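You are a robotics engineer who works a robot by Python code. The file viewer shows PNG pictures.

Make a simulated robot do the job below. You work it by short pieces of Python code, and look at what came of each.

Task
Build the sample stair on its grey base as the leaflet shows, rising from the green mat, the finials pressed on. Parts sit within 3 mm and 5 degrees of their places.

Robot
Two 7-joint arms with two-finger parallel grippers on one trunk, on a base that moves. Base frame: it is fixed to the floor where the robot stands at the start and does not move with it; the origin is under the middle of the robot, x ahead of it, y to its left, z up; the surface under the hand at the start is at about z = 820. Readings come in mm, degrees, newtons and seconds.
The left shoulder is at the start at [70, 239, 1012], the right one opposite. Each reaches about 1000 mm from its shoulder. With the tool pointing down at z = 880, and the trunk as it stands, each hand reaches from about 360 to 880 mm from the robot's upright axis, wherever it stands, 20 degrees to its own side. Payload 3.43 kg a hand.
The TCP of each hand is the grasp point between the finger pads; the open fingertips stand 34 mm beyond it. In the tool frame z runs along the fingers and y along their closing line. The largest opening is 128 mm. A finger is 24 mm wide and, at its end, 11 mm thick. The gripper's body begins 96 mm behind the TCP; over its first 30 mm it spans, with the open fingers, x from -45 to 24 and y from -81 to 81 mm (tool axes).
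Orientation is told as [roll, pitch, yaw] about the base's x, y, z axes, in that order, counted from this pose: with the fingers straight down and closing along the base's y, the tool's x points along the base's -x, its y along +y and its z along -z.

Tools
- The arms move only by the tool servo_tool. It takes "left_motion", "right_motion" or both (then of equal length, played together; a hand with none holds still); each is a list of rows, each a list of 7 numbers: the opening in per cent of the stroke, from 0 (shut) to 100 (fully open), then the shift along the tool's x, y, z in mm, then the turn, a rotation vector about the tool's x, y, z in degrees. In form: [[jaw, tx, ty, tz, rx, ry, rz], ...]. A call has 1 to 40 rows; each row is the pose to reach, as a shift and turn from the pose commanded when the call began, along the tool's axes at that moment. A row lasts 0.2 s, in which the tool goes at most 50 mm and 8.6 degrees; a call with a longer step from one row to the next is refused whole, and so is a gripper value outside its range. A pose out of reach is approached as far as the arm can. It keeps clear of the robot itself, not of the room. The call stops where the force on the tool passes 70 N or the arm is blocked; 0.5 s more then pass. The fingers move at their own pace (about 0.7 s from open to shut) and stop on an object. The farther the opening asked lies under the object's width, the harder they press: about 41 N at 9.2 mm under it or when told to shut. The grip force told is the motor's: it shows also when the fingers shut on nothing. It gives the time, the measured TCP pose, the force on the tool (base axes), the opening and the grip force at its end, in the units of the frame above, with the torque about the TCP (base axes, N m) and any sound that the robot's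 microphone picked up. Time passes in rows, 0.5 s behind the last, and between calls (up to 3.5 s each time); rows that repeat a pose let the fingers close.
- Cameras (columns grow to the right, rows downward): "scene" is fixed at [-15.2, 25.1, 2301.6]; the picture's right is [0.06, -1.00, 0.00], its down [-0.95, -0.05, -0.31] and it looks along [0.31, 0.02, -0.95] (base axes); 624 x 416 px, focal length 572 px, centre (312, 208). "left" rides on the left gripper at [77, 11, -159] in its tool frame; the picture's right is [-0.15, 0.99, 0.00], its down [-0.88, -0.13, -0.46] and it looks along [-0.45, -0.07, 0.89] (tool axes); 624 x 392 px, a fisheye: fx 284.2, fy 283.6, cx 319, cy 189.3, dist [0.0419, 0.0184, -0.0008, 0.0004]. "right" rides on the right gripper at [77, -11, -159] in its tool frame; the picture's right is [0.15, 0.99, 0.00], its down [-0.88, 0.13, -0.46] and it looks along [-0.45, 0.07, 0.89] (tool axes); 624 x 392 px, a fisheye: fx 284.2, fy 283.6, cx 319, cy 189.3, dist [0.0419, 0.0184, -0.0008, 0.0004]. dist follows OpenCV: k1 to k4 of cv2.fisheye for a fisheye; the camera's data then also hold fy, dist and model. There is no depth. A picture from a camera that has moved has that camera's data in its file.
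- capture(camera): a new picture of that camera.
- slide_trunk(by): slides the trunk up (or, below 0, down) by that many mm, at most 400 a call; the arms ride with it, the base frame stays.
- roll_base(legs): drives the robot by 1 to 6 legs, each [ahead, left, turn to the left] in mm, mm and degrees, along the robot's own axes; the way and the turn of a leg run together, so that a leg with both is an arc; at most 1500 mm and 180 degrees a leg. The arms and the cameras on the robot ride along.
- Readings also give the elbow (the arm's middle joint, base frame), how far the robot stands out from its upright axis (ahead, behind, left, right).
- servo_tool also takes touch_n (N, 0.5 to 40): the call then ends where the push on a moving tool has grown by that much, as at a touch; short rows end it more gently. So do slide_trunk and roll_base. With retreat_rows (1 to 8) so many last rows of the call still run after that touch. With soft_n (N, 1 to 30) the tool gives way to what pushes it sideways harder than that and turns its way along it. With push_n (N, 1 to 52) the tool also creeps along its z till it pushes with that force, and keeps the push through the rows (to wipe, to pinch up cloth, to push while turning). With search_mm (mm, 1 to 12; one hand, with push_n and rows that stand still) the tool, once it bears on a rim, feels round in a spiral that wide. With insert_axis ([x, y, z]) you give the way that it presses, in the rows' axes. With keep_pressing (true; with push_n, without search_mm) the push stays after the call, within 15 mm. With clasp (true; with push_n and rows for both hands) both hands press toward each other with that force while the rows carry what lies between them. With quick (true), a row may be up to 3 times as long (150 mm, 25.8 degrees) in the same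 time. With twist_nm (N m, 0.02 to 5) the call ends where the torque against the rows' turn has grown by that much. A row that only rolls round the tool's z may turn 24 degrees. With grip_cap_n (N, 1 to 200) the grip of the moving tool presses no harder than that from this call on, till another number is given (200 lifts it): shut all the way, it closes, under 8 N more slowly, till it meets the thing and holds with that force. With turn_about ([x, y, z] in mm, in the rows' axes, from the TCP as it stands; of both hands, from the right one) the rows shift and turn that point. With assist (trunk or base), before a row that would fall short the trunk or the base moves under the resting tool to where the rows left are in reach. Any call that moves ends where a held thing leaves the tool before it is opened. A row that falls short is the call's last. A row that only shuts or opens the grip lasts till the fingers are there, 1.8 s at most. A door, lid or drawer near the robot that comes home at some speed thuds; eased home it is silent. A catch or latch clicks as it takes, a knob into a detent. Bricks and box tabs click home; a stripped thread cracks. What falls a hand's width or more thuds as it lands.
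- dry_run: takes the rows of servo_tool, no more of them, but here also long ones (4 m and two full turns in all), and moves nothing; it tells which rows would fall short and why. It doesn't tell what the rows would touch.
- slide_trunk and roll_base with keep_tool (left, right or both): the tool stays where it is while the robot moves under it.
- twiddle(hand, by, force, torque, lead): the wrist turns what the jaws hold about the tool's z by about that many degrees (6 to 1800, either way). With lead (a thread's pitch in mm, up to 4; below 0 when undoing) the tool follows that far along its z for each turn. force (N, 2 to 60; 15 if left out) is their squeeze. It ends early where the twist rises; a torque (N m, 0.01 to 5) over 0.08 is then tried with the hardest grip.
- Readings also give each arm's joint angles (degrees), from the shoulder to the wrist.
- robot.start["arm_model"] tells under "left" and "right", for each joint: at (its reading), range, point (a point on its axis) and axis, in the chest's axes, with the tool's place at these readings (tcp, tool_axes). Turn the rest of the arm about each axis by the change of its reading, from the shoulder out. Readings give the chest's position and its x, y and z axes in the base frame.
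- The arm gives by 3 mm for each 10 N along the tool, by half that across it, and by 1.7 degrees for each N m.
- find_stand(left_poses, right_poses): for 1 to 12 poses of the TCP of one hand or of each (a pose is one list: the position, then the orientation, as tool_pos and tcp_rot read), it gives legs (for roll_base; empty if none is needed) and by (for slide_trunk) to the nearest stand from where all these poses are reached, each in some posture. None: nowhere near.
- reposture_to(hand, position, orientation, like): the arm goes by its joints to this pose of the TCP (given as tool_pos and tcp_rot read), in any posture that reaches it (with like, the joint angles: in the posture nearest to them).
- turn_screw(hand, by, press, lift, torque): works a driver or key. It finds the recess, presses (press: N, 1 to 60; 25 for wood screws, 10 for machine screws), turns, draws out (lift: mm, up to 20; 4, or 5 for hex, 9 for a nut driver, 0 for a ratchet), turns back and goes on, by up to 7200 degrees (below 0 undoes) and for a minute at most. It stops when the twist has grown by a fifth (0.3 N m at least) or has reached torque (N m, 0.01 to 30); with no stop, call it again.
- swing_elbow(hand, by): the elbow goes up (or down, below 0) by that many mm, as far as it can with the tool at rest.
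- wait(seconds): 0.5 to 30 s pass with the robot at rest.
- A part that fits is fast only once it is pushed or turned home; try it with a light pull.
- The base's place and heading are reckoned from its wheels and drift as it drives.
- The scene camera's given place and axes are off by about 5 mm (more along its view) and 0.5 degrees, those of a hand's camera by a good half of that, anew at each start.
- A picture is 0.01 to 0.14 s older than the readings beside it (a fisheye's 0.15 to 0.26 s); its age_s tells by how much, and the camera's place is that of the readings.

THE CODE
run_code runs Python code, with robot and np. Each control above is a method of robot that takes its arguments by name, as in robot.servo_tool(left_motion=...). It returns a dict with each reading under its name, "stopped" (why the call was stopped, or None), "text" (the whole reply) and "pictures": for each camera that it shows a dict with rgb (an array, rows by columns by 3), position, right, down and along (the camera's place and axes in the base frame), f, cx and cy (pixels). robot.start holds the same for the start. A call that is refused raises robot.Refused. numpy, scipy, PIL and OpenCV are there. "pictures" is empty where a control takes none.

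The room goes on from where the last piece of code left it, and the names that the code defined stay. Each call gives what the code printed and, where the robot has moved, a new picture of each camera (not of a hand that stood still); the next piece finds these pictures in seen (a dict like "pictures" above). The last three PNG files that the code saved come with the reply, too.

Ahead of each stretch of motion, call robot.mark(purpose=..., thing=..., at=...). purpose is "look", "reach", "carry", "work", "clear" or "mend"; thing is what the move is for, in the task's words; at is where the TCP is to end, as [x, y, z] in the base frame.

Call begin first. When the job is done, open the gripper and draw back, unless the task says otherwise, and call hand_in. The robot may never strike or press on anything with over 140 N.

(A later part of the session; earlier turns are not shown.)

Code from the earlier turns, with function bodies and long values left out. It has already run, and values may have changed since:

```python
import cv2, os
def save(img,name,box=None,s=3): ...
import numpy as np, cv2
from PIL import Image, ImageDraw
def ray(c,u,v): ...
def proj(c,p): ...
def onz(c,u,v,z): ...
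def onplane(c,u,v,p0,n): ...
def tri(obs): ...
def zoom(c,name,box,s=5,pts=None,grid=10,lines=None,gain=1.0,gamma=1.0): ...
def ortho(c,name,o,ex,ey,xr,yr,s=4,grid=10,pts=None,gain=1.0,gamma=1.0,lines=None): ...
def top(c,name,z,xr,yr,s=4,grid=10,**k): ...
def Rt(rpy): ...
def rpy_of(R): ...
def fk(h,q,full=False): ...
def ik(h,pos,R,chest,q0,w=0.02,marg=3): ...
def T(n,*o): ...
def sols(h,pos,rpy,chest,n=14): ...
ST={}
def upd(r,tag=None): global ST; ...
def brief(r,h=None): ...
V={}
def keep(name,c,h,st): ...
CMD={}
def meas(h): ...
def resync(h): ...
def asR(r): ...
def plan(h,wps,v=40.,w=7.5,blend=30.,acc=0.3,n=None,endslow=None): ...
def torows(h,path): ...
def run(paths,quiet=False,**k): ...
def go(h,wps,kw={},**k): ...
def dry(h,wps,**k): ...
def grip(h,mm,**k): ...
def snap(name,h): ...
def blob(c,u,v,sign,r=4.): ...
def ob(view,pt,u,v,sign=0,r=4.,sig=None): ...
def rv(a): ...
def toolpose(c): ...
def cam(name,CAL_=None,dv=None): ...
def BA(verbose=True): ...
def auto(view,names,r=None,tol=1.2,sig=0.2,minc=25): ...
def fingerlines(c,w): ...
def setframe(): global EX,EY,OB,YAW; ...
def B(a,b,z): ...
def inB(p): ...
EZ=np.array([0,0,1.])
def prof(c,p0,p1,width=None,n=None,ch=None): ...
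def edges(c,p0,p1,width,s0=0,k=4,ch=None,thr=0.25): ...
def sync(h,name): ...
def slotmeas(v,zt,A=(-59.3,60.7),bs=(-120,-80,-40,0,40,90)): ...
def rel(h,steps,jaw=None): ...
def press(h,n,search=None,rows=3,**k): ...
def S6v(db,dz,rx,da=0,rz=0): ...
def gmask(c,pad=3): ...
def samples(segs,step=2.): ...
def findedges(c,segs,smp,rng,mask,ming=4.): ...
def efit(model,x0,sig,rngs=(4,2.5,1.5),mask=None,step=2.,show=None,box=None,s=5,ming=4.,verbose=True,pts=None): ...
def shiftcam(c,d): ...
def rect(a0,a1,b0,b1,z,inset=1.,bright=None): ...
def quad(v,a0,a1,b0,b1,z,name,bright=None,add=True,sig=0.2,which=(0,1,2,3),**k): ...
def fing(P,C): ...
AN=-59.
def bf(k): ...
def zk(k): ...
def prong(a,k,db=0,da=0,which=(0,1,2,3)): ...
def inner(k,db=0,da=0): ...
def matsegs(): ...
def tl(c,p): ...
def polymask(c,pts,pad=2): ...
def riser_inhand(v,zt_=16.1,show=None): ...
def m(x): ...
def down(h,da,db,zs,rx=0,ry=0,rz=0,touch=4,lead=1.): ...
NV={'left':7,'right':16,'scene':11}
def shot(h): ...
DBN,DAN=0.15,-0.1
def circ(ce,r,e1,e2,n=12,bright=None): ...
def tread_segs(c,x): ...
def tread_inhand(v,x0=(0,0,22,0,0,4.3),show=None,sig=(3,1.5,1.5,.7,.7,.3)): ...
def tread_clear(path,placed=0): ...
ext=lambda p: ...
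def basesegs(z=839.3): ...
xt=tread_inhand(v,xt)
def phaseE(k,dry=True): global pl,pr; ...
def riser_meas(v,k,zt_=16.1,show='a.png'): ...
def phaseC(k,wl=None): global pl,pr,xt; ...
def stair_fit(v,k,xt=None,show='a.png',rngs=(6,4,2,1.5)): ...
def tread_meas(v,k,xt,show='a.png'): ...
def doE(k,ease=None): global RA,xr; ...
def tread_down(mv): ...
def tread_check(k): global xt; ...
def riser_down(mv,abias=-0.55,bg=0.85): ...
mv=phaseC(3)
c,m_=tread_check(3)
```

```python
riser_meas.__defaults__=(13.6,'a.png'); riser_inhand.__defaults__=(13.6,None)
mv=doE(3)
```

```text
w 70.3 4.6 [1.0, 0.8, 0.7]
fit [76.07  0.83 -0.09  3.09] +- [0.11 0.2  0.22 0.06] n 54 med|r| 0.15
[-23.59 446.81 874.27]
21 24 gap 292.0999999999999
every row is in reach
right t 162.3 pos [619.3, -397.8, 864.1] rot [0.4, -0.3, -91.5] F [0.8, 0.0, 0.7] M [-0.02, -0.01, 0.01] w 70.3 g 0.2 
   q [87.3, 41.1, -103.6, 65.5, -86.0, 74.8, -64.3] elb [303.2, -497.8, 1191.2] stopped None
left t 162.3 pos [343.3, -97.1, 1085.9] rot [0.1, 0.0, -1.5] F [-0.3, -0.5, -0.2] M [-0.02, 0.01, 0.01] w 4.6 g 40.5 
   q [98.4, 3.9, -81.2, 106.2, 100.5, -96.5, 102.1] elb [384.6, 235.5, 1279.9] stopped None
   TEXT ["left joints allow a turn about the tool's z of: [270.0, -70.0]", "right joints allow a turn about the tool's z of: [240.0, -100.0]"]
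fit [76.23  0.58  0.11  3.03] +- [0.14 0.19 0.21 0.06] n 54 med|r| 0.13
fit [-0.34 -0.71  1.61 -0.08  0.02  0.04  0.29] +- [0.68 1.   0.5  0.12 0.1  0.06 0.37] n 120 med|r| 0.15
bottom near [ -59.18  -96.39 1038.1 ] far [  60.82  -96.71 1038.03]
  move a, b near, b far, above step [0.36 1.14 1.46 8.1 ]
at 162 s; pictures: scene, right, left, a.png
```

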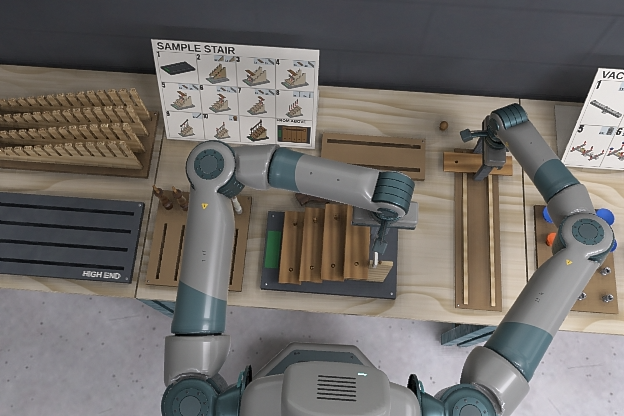

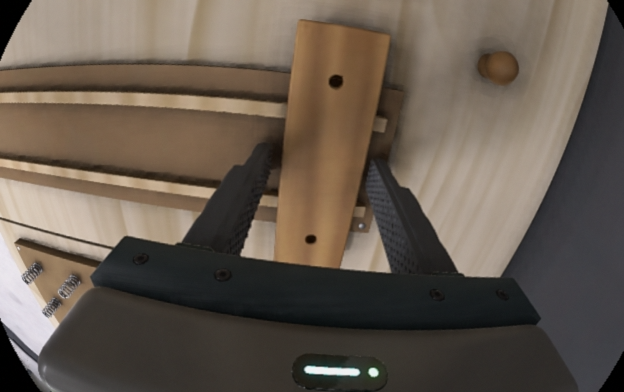

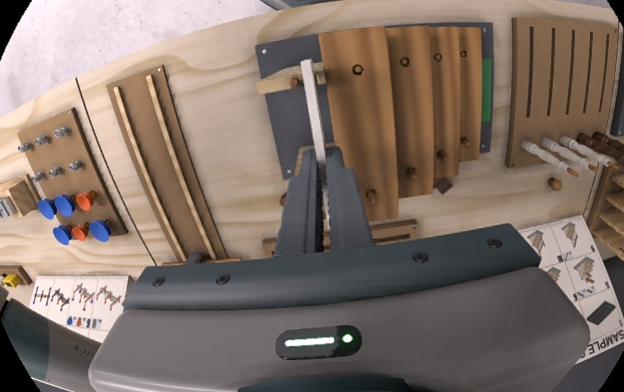

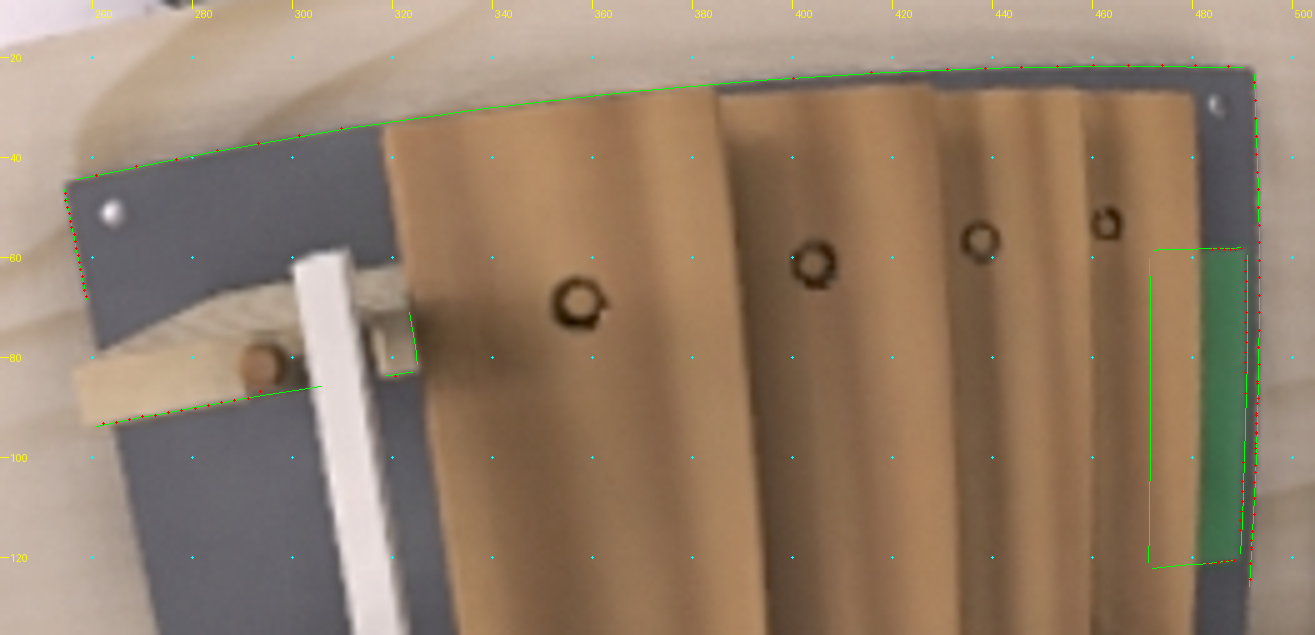

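```python
print(edges(c,B(-59,bf(4)-60,zk(4)),B(-59,bf(4)+5,zk(4)),EX*2.5,-60,9,thr=.08))
c2,mv2=riser_meas('L%d'%NV['left'],4,show=None)
print(edges(c2,B(-59,bf(4)-60,zk(4)),B(-59,bf(4)+5,zk(4)),EX*2.5,-60,9,thr=.08))
print(edges(c2,B(-59,bf(4)-60,zk(4)),B(-59,bf(4)-45,zk(4)),EX*2.5,-60,2,ch=[1,0,-1]))
zoom(c2,'a.png',(250,50,340,100),14,pts=[B(-59,bf(4)-23+DBN,zk(4)+6),B(-59,bf(4)+DBN,zk(4)),B(-59,bf(4)-5.7+DBN,zk(4)),B(-59,bf(4)-52+DBN,zk(4))])
```

```text
[(-51.5, -37), (-27.9, -20), (-22.3, -26), (-19.1, 31), (-13.6, -23), (-12.3, -33), (-8.0, -16), (-5.7, 101), (0.1, -72)]
fit [76.23  0.58  0.11  3.03] +- [0.14 0.19 0.21 0.06] n 54 med|r| 0.13
fit [-0.34 -0.71  1.61 -0.08  0.02  0.04  0.29] +- [0.68 1.   0.5  0.12 0.1  0.06 0.37] n 120 med|r| 0.15
bottom near [ -59.18  -96.39 1038.1 ] far [  60.82  -96.71 1038.03]
  move a, b near, b far, above step [0.36 1.14 1.46 8.1 ]
[(-26.2, -24), (-21.1, -31), (-19.3, 21), (-16.1, 98), (-7.8, -84), (-5.9, 60), (-4.3, -35), (0.3, -44)]
[(-51.8, 11)]
at 162 s; pictures: a.png
```

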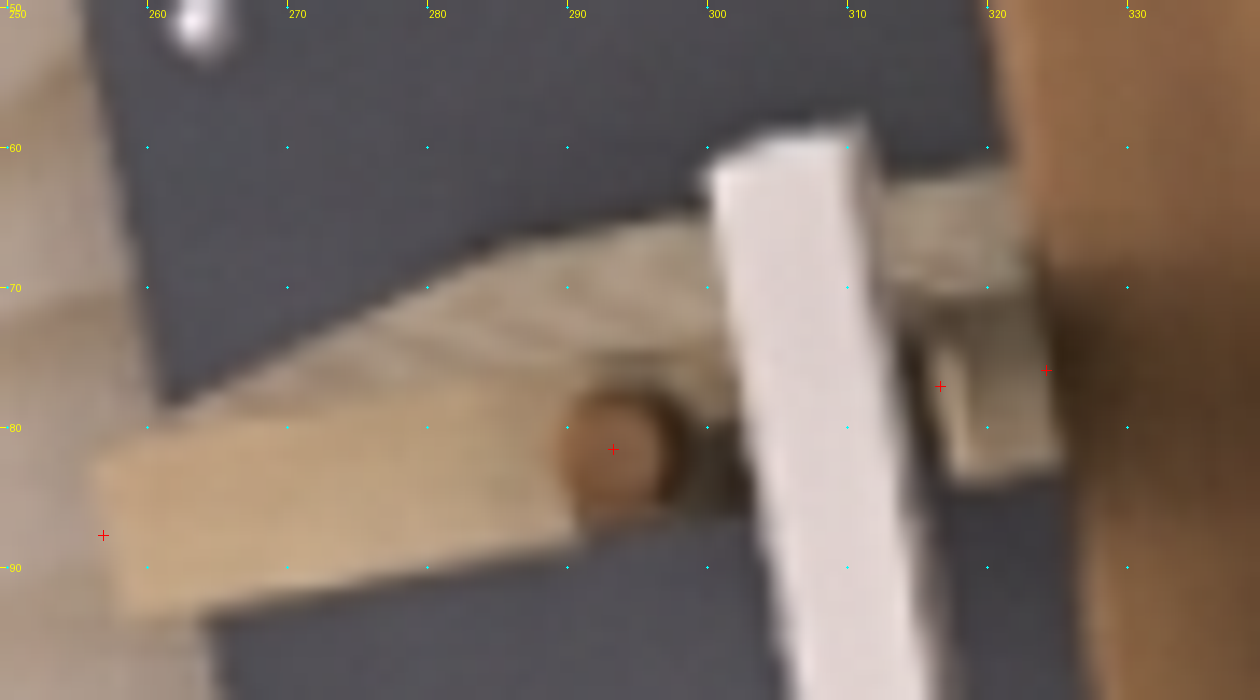

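```python
r=riser_down(mv,abias=-0.55)
c,mv=riser_meas(shot('left'),4)
```

```text
left t 166.5 [   2.06  -96.08 1042.8 ] [0.0, -0.2, -1.5] F [0.4, -2.2, -0.6] M [-0.08, -0.04, 0.01] w 4.6 stopped in row 19 (left hand): the force on the tool changed []
sank 43.100000000000136 of 43.09724456229742
fit [76.17  0.57  0.03  2.93] +- [0.17 0.19 0.21 0.06] n 54 med|r| 0.14
fit [-0.44 -0.24  0.41 -0.05  0.01  0.06  0.25] +- [0.63 0.76 0.4  0.1  0.1  0.05 0.37] n 117 med|r| 0.13
bottom near [-59.18 -95.14 995.04] far [ 60.82 -95.08 995.19]
  move a, b near, b far, above step [  0.32  -0.11  -0.17 -34.96]
at 167 s; pictures: scene, left, a.png
```

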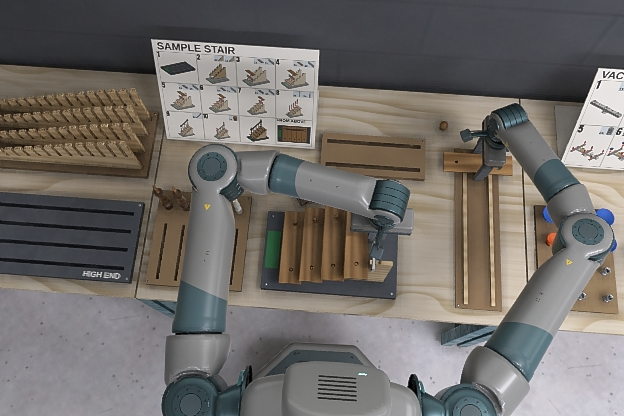

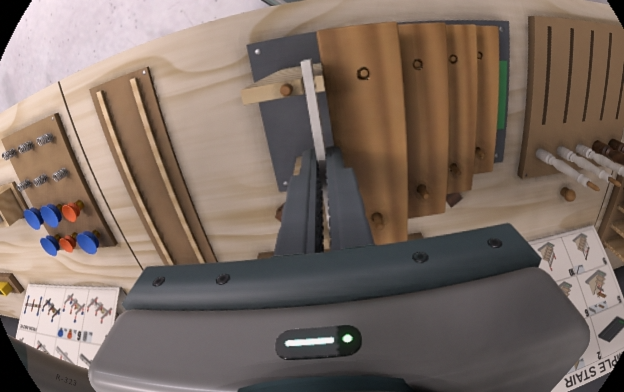

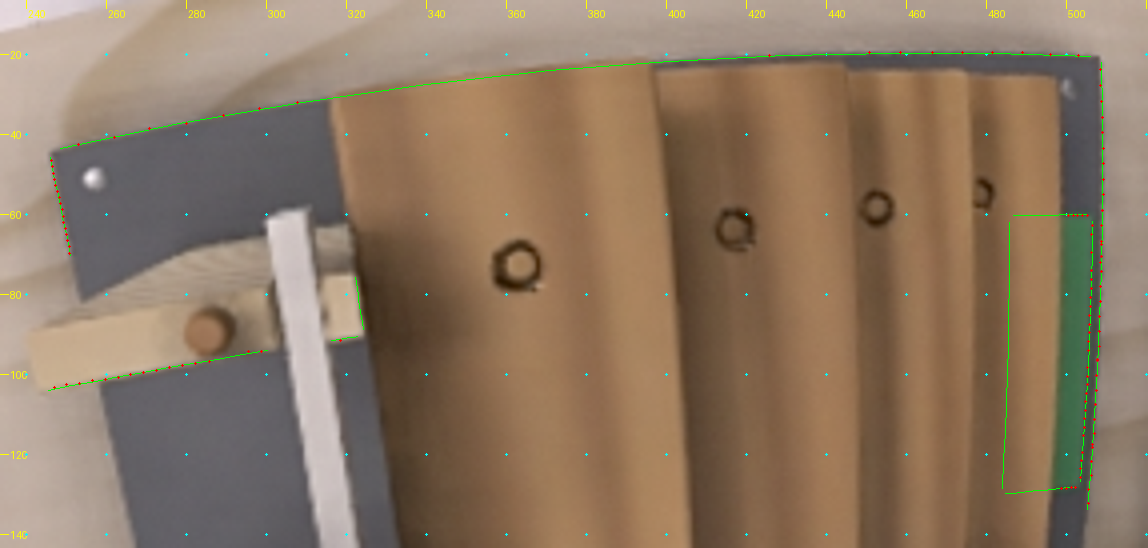

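```python
print([ (n,inB(cam(n)['position']).round()) for n in V if n[0] in 'LR' and V[n]['hand']!='scene' and (n[0]=='L')])
zoom(cam('L7'),'a.png',(440,170,624,290),8)
zoom(cam('R1'),'b.png',(425,45,610,130),8)
zoom(cam('L0'),'c.png',(165,145,325,230),9)
```

```text
[('L0', array([ -78.,  496., 1296.])), ('L1', array([-187.,  494., 1296.])), ('L2', array([-188.,  493., 1296.])), ('L3', array([-104.,  261., 1099.])), ('L4', array([-104.,  265., 1132.])), ('L5', array([-102.,  265., 1040.])), ('L6', array([-101.,  266., 1040.])), ('L7', array([ -79.,  121., 1098.])), ('L8', array([ -76.,  122., 1066.])), ('L9', array([ -77.,  121., 1056.])), ('L10', array([-105.,  313., 1040.])), ('L11', array([ -80.,   69., 1134.])), ('L12', array([ -79.,   70., 1093.])), ('L13', array([-103.,  361., 1040.])), ('L14', array([-103.,  362., 1040.])), ('L15', array([ -79.,   18., 1173.])), ('L16', array([ -80.,   19., 1139.])), ('L17', array([ -79.,   19., 1132.])), ('L18', array([-107.,  409., 1039.])), ('L19', array([ -78.,  -36., 1212.])), ('L20', array([ -81.,  -36., 1170.])), ('L21', array([-103.,  458., 1036.])), ('L22', array([ -77.,  -87., 1247.])), ('L23', array([ -77.,  -86., 1205.]))]
at 167 s; pictures: a.png, b.png, c.png
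```

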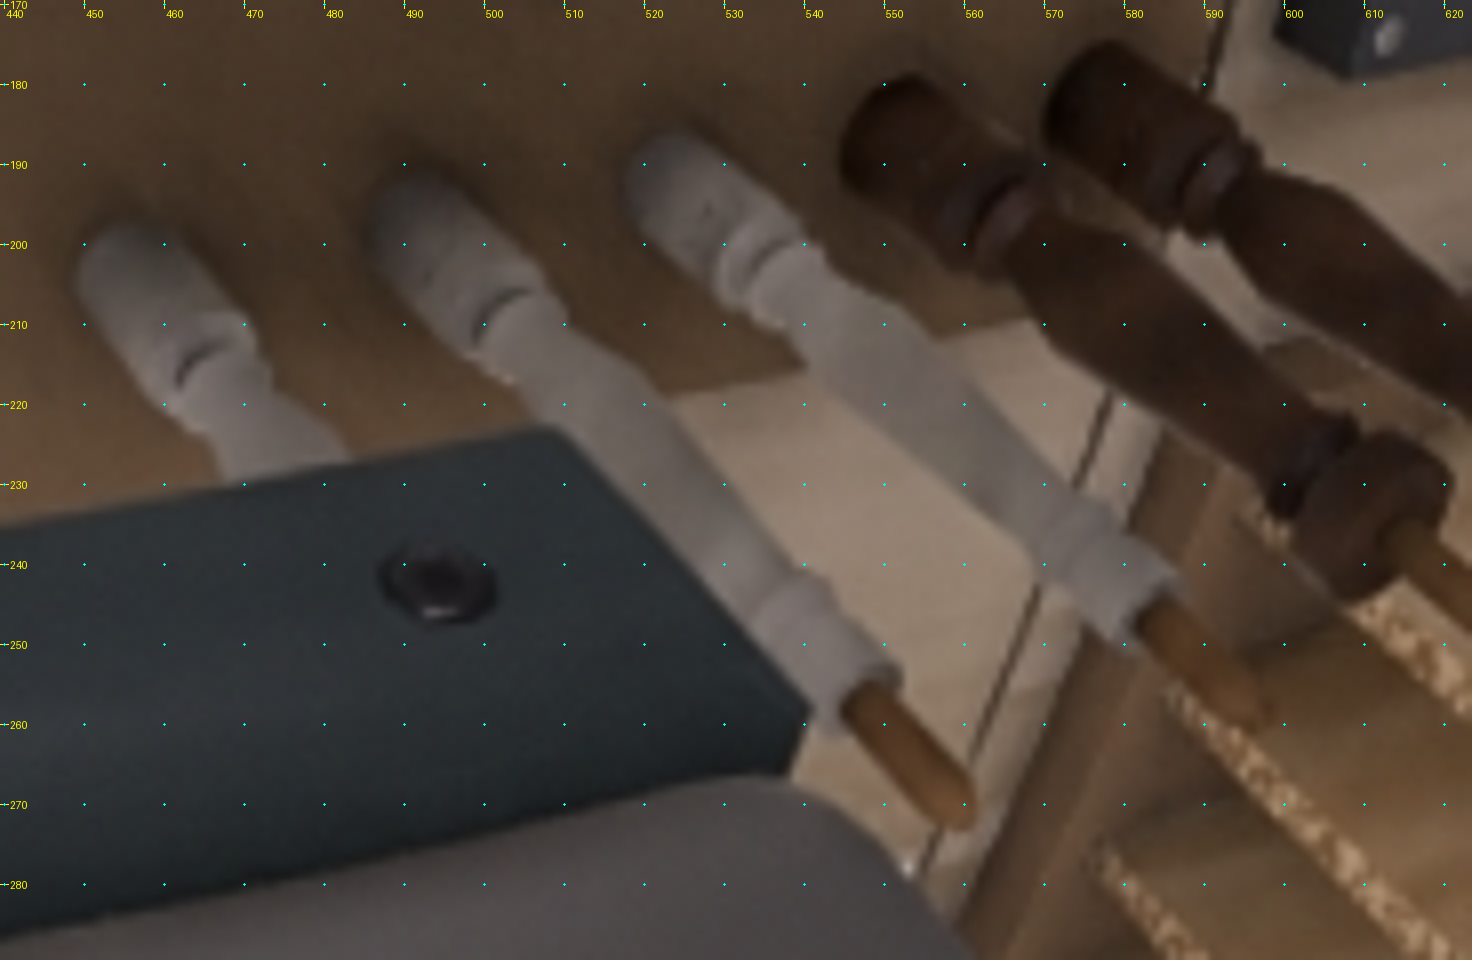

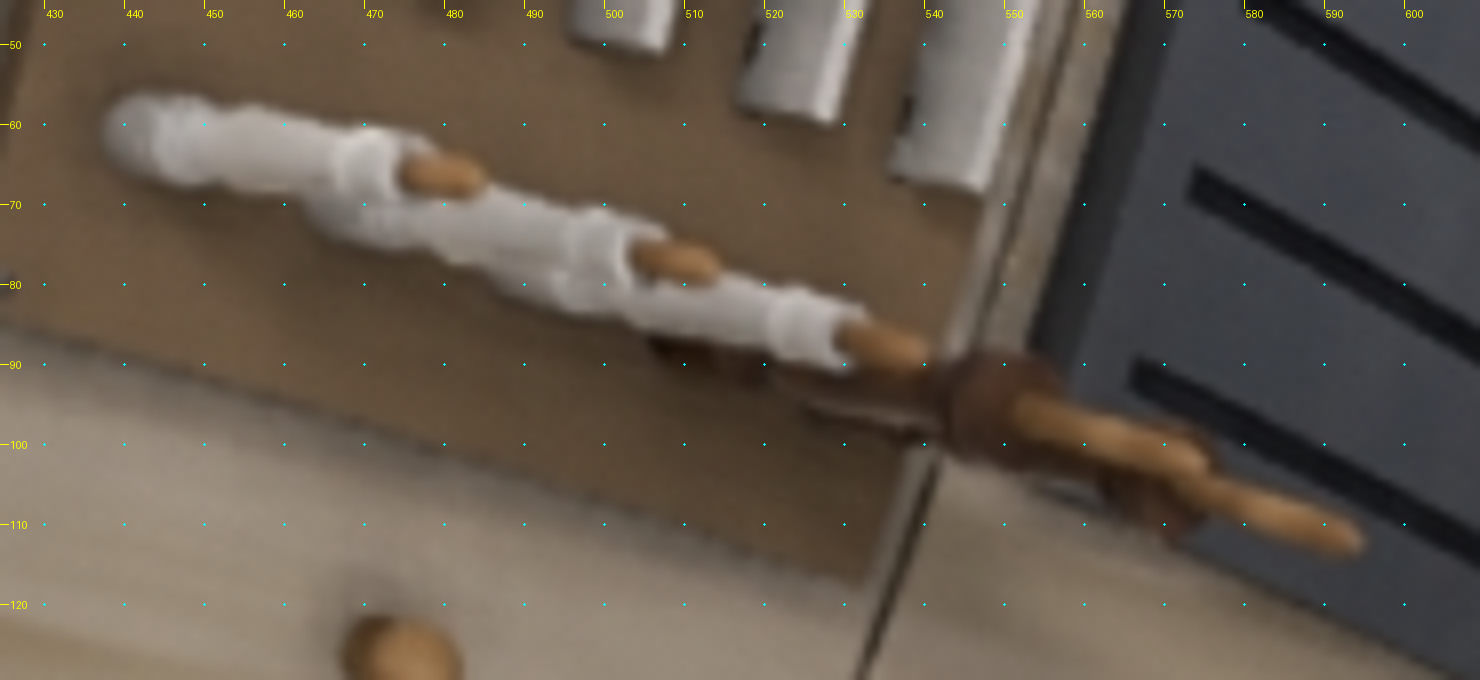

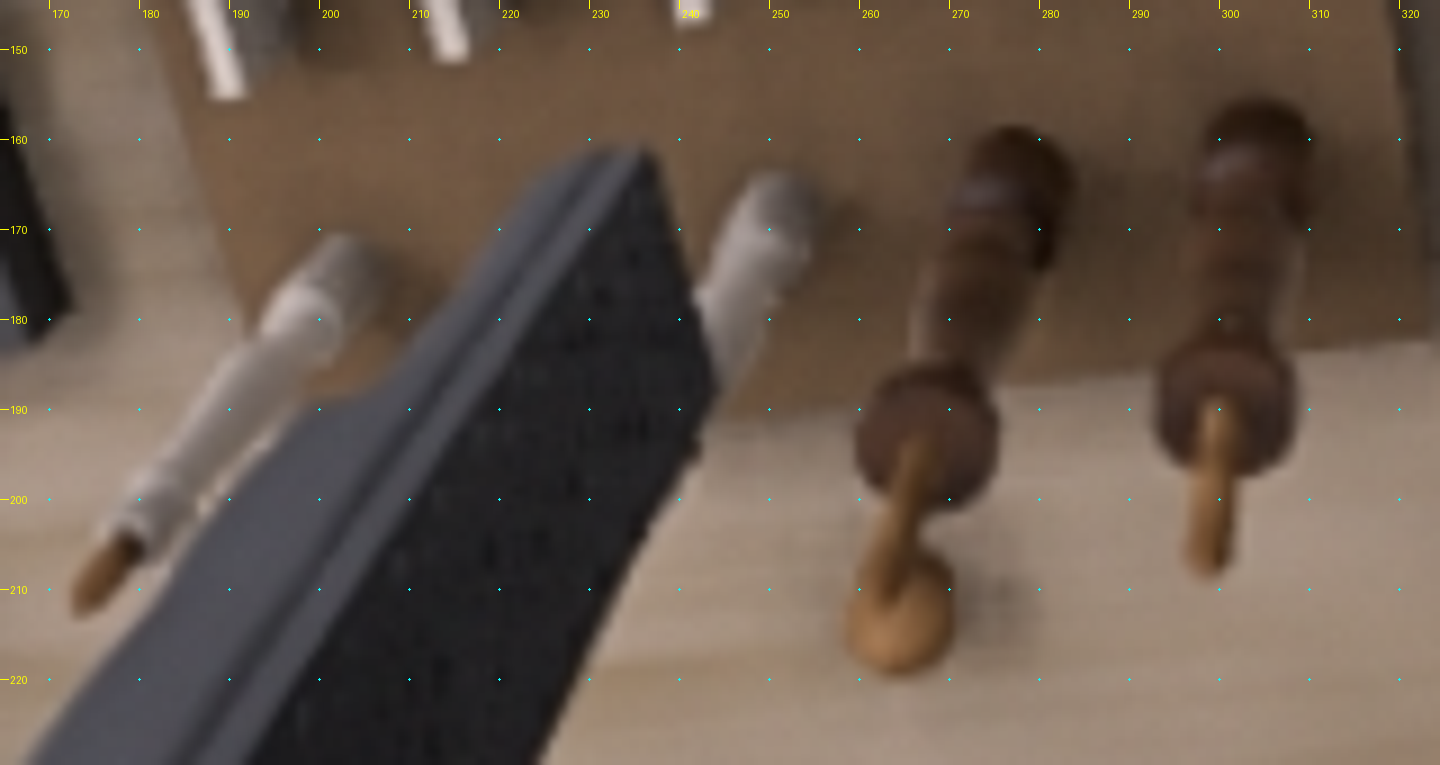

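```python
def TB(n,*o):
    p,r=tri([(cam(a[0]),a[1],a[2]) for a in o]); print(n,inB(p),r); return p
TB('bal1',('R1',483,66.7),('L0',173.7,211.3),('S2',232.6,195))
TB('bal2',('R1',512.5,77.7),('L7',558.8,270.5),('S2',213,193.3))
TB('bal3',('R1',538.5,88),('L7',595.5,258),('S2',194,192))
TB('new1',('R1',573,102),('L0',262.5,210),('S2',172.8,187))
TB('new2',('R1',593,112),('L0',298.8,206.3),('S2',153.2,186))
TB('newtop1',('R1',552.8,96),('L0',267,194),('L7',614,237.5))
TB('finL',('R1',475.3,128),('L0',264.3,213.3),('S2',206.7,175))
def side(v,name,a,b,zr,w=25,s=6,**k):
    c=cam(v) if isinstance(v,str) else v; d=B(a,b,0)-c['position']; d[2]=0; d/=np.linalg.norm(d); e=np.cross(d,EZ)
    ortho(c,name,B(a,b,0),e,EZ,(-w,w),zr,s=s,grid=10,**k); return Image.open(name)
ims=[side('L7','a.png',100.5,351.4,(820,1010),gamma=.7),side('L7','a.png',100.5,399.4,(820,1010),gamma=.6),side('L11','a.png',100.5,399.4,(820,1010),gamma=.6),side('L15','a.png',100.5,399.4,(820,1010),gamma=.6),side('R17','a.png',100.5,255.4,(820,1010),gamma=.6)]
W=Image.new('RGB',(sum(i.width for i in ims),ims[0].height)); x=0
for i in ims: W.paste(i,(x,0)); x+=i.width
W.save('a.png')
```

```text
bal1 [100.46 255.13 964.58] [array([-0.2, -0.2]), array([-0.2, -0.3]), array([-0.2, -0.3])]
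bal2 [100.75 304.02 963.21] [array([-0.5,  0.1]), array([0.7, 0.1]), array([0. , 0.1])]
bal3 [100.4  351.88 963.32] [array([-0.7,  0. ]), array([0.8, 0.3]), array([-0.1,  0.1])]
new1 [100.63 399.88 988.47] [array([-0.4, -0.2]), array([-0.2,  0.5]), array([-0.3,  0.2])]
new2 [100.21 447.86 989.24] [array([-0.2, -0.7]), array([0. , 0.4]), array([-0.2, -0.2])]
newtop1 [100.37 399.51 945.78] [array([-0.6, -0.5]), array([0.2, 0.7]), array([ 0.8, -0.4])]
finL [196.34 354.79 835.24] [array([0.3, 0.1]), array([0.2, 0.1]), array([0.3, 0.1])]
Traceback (most recent call last):
  File "code75", line 16, in <module>
    for i in ims: W.paste(i,(x,0)); x+=i.width
                  ~~~~~~~^^^^^^^^^
OSError: broken data stream when reading image file
at 167 s; pictures: a.png
```

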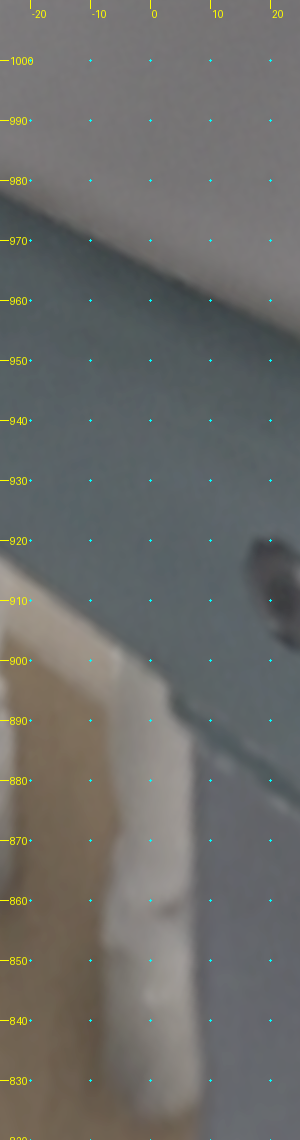

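```python
def side(v,a,b,zr,w=25,s=6,**k):
    c=cam(v) if isinstance(v,str) else v; d=B(a,b,0)-c['position']; d[2]=0; d/=np.linalg.norm(d); e=np.cross(d,EZ)
    ortho(c,'/tmp/_s.png',B(a,b,0),e,EZ,(-w,w),zr,s=s,grid=10,**k); return Image.open('/tmp/_s.png').copy()
def join(ims,name):
    W=Image.new('RGB',(sum(i.width for i in ims),max(i.height for i in ims))); x=0
    for i in ims: W.paste(i,(x,0)); x+=i.width
    W.save(name)
join([side('L7',100.5,351.6,(820,1010),gamma=.7),side('L7',100.5,399.6,(820,1010),gamma=.5),side('L11',100.5,399.6,(820,1010),gamma=.5),side('L15',100.5,399.6,(820,1010),gamma=.5),side('L11',100.5,255.4,(820,1010),gamma=.6)],'a.png')
```

```text
at 167 s; pictures: _s.png, a.png
```

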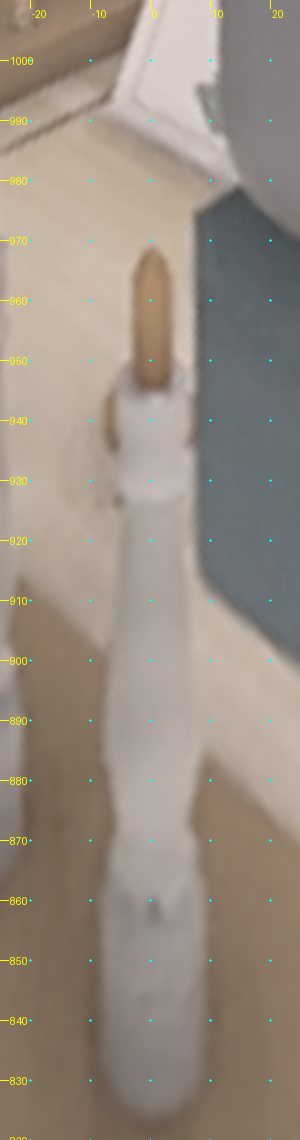

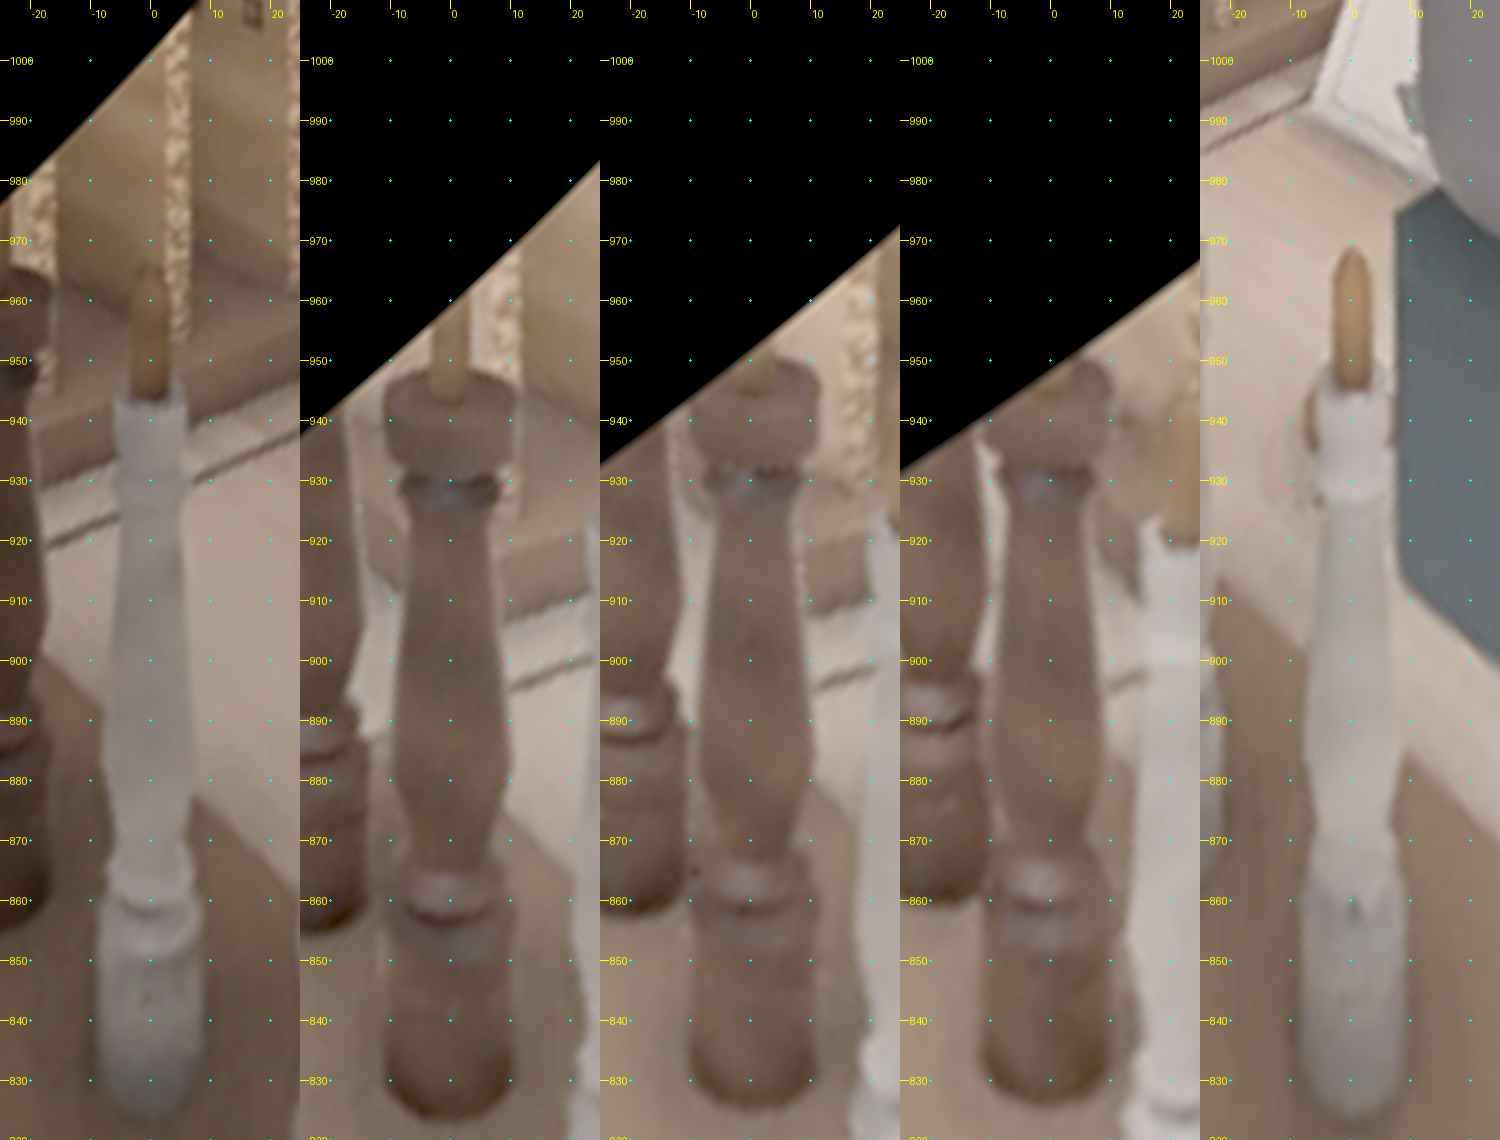

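```python
def stair_fit(v,k,xt=None,show='a.png',rngs=(5,3,2,1.5),extra_mask=None):
    c0=cam(v); mk=gmask(c0)
    if extra_mask is not None: mk|=extra_mask
    if xt is not None:
        P_=tread_segs(c0,xt)[1]; mk|=polymask(c0,[P_(X,Y,Z) for X in (-94,-50,0,50,94) for Y in (-28,28) for Z in (0,7)],2)
    mk0=mk.copy()
    def m(x):
        c=shiftcam(c0,x[:6]); S=basesegs()[1:]+[(B(-104,-170,839.3),B(-104,-140,839.3),-EX),(B(-104,135,839.3),B(-104,172,839.3),-EX)]+[matsegs()[1]]
        for j in range(min(k,5)):
            da=DAN+x[6]+x[7]*(zk(j)-835)/57.3
            S+=circ(B(AN+da,bf(j)-23+DBN,zk(j)+7),3.1,EX,EY,8,-1)
        return c,S
    x,sd=efit(m,np.zeros(8),[1.5,1.5,1.5,.12,.12,.12,.3,.3],mask=mk,show=show,rngs=rngs)
    return shiftcam(c0,x[:6]),x
p=CMD['left'][0]; gn=B(100.5,399.6,950)
wl=[(p+[0,0,35],),(p+[0,0,55]+EY*35,[0,0,YAW]),(B(70,300,1070),[0,0,YAW-80],40),(gn+[0,0,100],[0,0,YAW-90]),(gn+[0,0,40],),(gn,)]
mv=phaseC(4,wl)
```

```text
tread grip 56.5 [-1.1, 0.7, 0.8]
fit [ 1.08  0.1  22.97 -0.1   0.13  4.44] +- [0.06 0.05 0.19 0.04 0.18 0.05] n 163 med|r| 0.29
[ 286.71 -390.11  864.41]
19 22 [99, 99, 99, 99, 99, 99, 95, 76, 63, 60, 65, 63, 57, 43, 36, 28, 14, 6] gap 293.9561571734435 every row is in reach
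right t 173.2 pos [343.4, -106.6, 1092.0] rot [-0.1, 0.0, -1.7] F [-0.2, -0.7, -1.7] M [-0.03, -0.02, 0.01] w 56.4 g 40.4 
   q [107.6, 32.8, -90.4, 125.3, -73.0, 89.1, -86.2] elb [319.6, -444.6, 1326.7] stopped None
left t 173.2 pos [450.0, 395.7, 952.3] rot [-0.1, 0.2, -91.1] F [0.3, 0.0, -0.1] M [-0.01, -0.03, -0.02] w 39.7 g 0.1 
   q [80.6, 62.9, -80.9, 107.3, 85.8, -92.0, -47.0] elb [182.6, 604.5, 1182.2] stopped None
   TEXT ["left joints allow a turn about the tool's z of: [120.0, -220.0]", "right joints allow a turn about the tool's z of: [290.0, -90.0]"]
fit [ 1.72  0.13 22.21 -0.15  0.63  4.47] +- [0.06 0.04 0.19 0.04 0.18 0.04] n 159 med|r| 0.27
fit [-0.22  2.11  0.48 -0.16  0.07 -0.03  1.54 -0.04] +- [0.8  0.34 0.35 0.05 0.11 0.04 0.36 0.18] n 137 med|r| 0.22
TCP [   2.6  -103.92 1091.77] lean -0.04 a0 2.29  move a,b,yaw, above [ 1.5  -5.2   0.03 29.76]
above 30.659990320125644
at 173 s; pictures: scene, right, left, a.png
```

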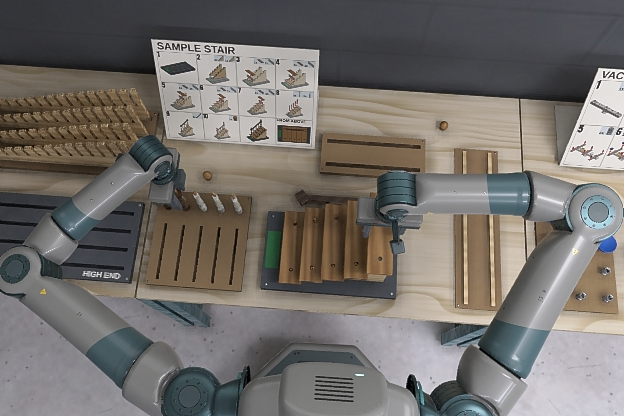

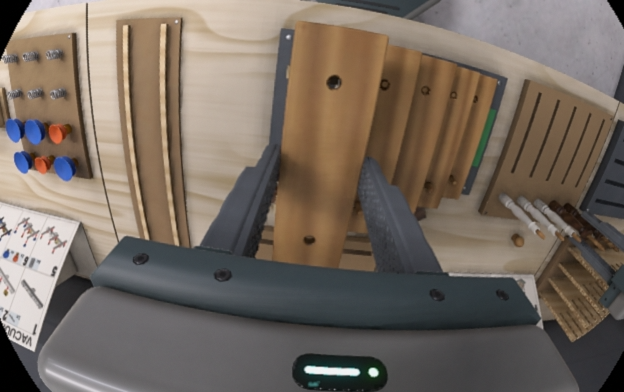

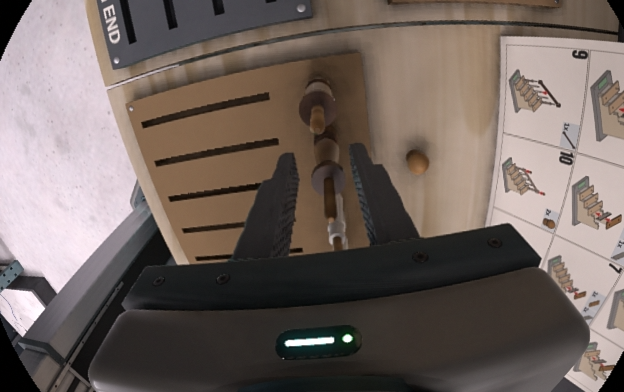

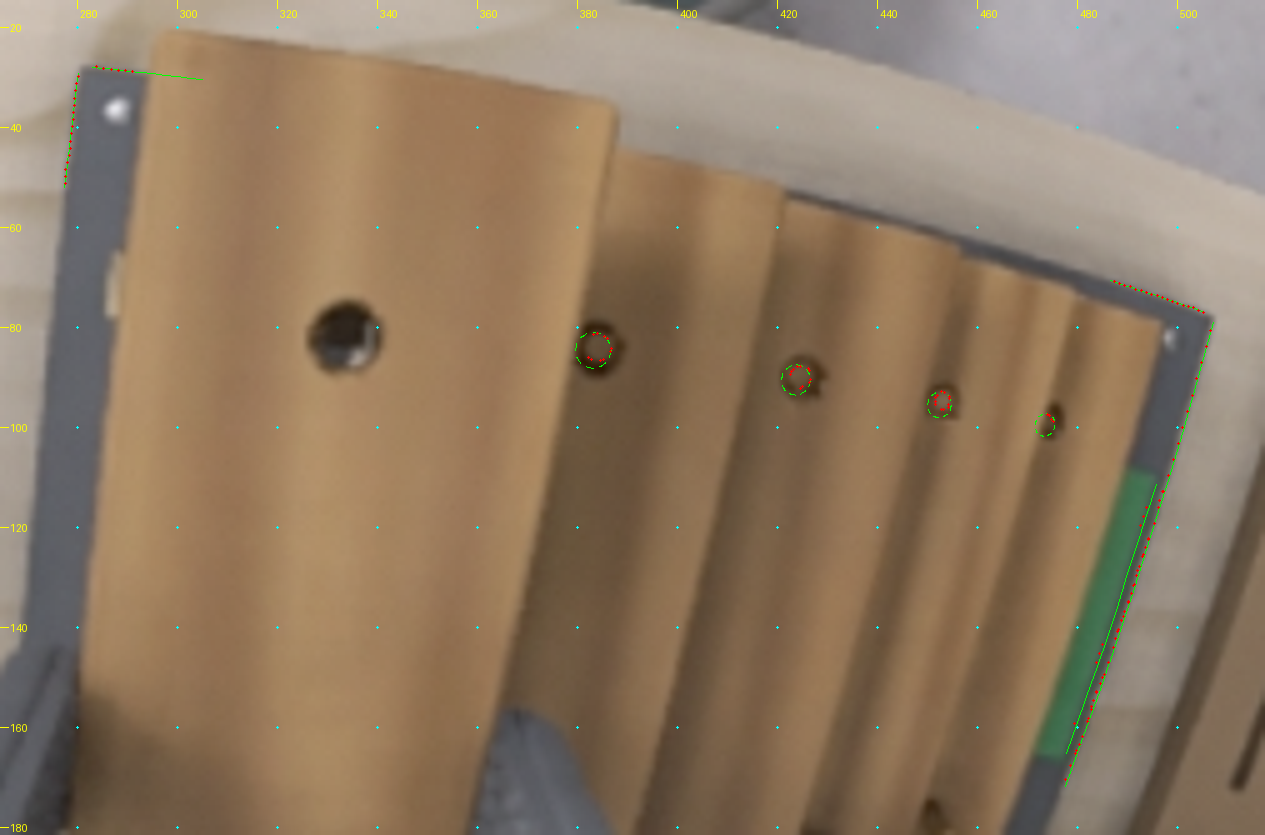

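```python
v='R%d'%NV['right']; c,x=stair_fit(v,4,xt,show=None)
print(edges(c,B(-59,-146,1030),B(-59,-130,1030),EX*2.5,-146,3),edges(c,B(-70,-137,1030),B(-48,-137,1030),EY*.3,-70,3))
```

```text
fit [-0.22  2.11  0.48 -0.16  0.07 -0.03  1.54 -0.04] +- [0.8  0.34 0.35 0.05 0.11 0.04 0.36 0.18] n 137 med|r| 0.22
[(-145.6, -33), (-138.0, 36), (-136.1, -11)] [(-63.7, 27), (-53.8, -41)]
at 173 s; pictures: none, as the robot has not moved
```

```python
r=tread_down(np.array([0.0,-4.8,0,30.5]))
v=shot('right'); xt=tread_inhand(v,xt); c,x=stair_fit(v,4,xt,show=None); print(inB(c['TP']))
print(edges(c,B(-59,-146,1030),B(-59,-130,1030),EX*2.5,-146,3))
zoom(c,'a.png',(230,15,440,270),3,grid=0)
vl=shot('left'); cl=cam(vl); print(vl,inB(cl['TP']),rpy_of(cl['TR']))
zoom(cl,'b.png',(270,60,390,255),6,gamma=.7,pts=[B(100.5,399.6,946),B(100.5,399.6,833),B(100.5,447.6,946),B(100.5,447.6,989)],lines=fingerlines(cl,39.7))
```

```text
t 176.8 [   1.89 -109.28 1063.9 ] [-0.1, -0.1, -1.7] F [-0.8, 0.0, 0.1] M [0.0, -0.02, -0.04] stopped in row 15 (right hand) sank 28.09999999999991 of 30.5
fit [ 1.72  0.16 22.   -0.1   0.51  4.53] +- [0.06 0.05 0.19 0.05 0.19 0.06] n 154 med|r| 0.22
fit [ 0.39  0.9  -0.35 -0.04 -0.04  0.   -0.03  0.37] +- [0.71 0.26 0.28 0.04 0.11 0.04 0.25 0.17] n 136 med|r| 0.12
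[   2.66 -109.38 1062.7 ]
[(-138.0, 29)]
L24 [ 98.04 400.02 952.25] [ -0.08   0.22 -91.18]
at 177 s; pictures: scene, right, a.png, b.png
```

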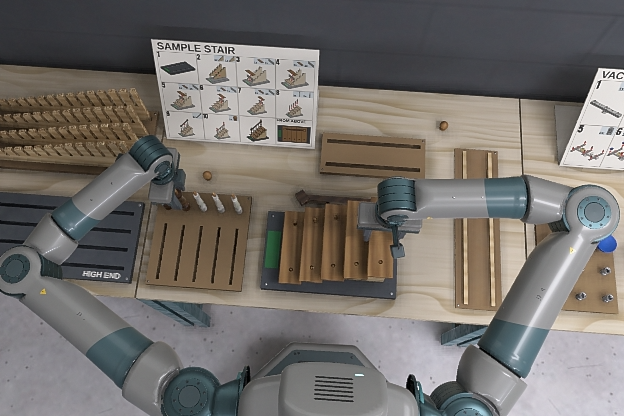

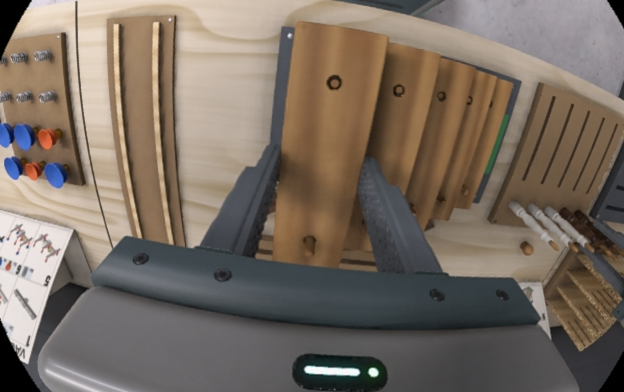

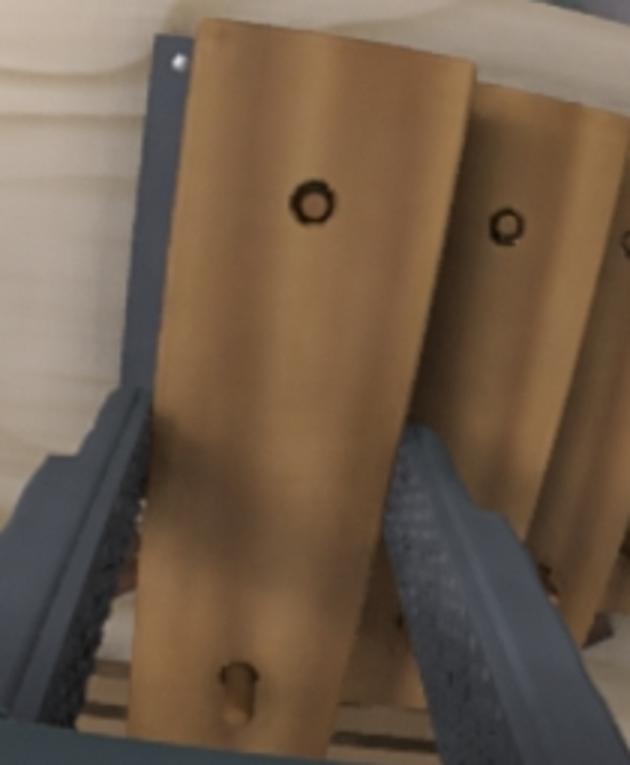

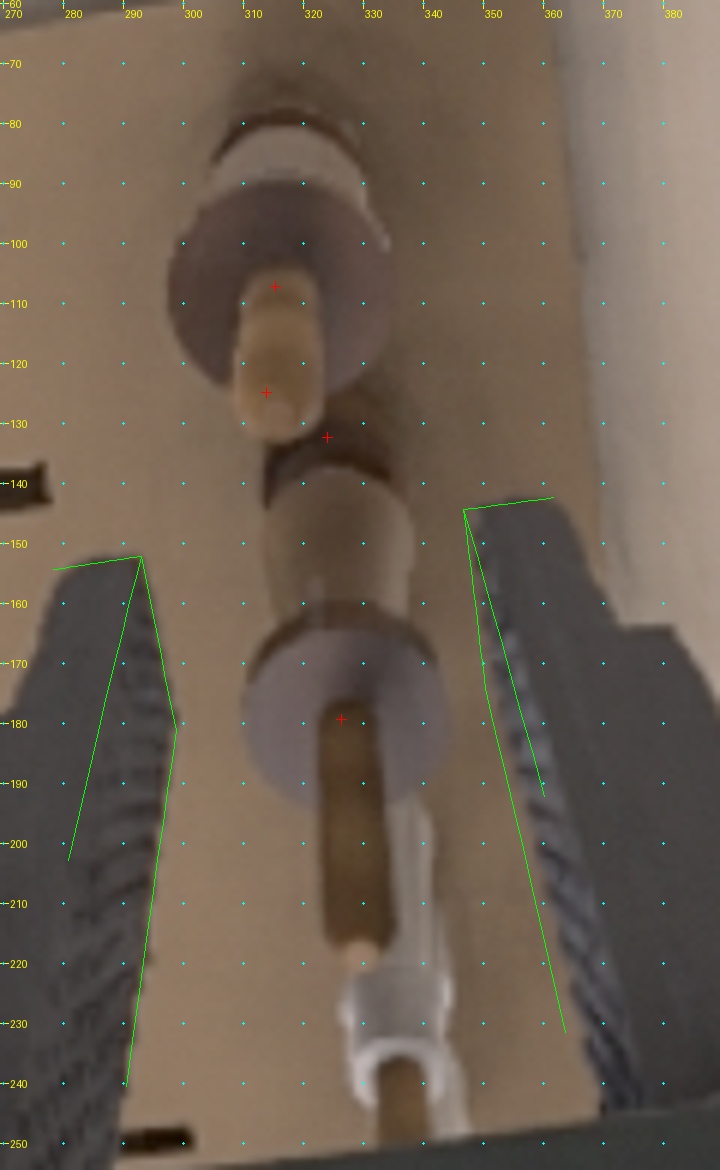

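```python
print(TB('c1',('R1',170.7,47),('R2',244.8,124.3),('R3',218.3,149.5),('S1',403.5,205.5)))
print(TB('c2',('R1',181.3,39.2),('R2',237.3,111.3),('R3',206.5,132.2),('S1',396,212)))
print(TB('c3',('R1',180,63.2),('R2',261.5,114.7),('R3',241,135.7),('S1',397.3,196)))
print(TB('c4',('R1',191.3,56),('R2',254.5,101.5),('R3',229.5,117)))
print(TB('c3b',('R2',265.8,110.5),('R3',246.7,129.8)))
print(TB('d1',('R1',339.3,56.5),('S1',301.5,204.5),('L0',145,199)))
ims=[]
for v in ['R1','R3','R5','R12']:
    ortho(cam(v),'/tmp/_s.png',B(0,0,840),-EY,EX,(-115,215),(105,175),s=4.5,grid=10,gamma=.7); ims.append(Image.open('/tmp/_s.png').copy())
W=Image.new('RGB',(ims[0].width,ims[0].height*4))
for i,im in enumerate(ims): W.paste(im,(0,i*im.height))
W.save('a.png'); os.remove('/tmp/_s.png')
```

```text
c1 [ 146.85 -187.37  842.9 ] [array([0.1, 0. ]), array([ 0.1, -0.3]), array([-0.4, -0.4]), array([ 0.4, -0.1])]
[ 484.74 -191.92  842.9 ]
c2 [ 131.17 -170.17  836.59] [array([ 1.1, -1.2]), array([-0.2, -0. ]), array([ 0.2, -0.8]), array([ 1. , -0.8])]
[ 469.5  -174.33  836.59]
c3 [ 172.37 -168.84  842.94] [array([-0.1, -0.3]), array([ 0.5, -0.1]), array([-0.4,  0. ]), array([-0., -0.])]
[ 510.72 -174.04  842.94]
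c4 [ 159.25 -149.38  843.15] [array([-0.3, -0.3]), array([ 0.4, -0.4]), array([0. , 0.1])]
[ 498.1  -154.26  843.15]
c3b [ 176.35 -163.96  833.58] [array([0.2, 0.2]), array([-0.3, -0.3])]
[ 514.82 -169.26  833.58]
d1 [135.91  89.56 822.59] [array([0.2, 2.4]), array([-0.3, -0.3]), array([-1.4, -1.8])]
[480.8   85.19 822.59]
at 177 s; pictures: a.png
```

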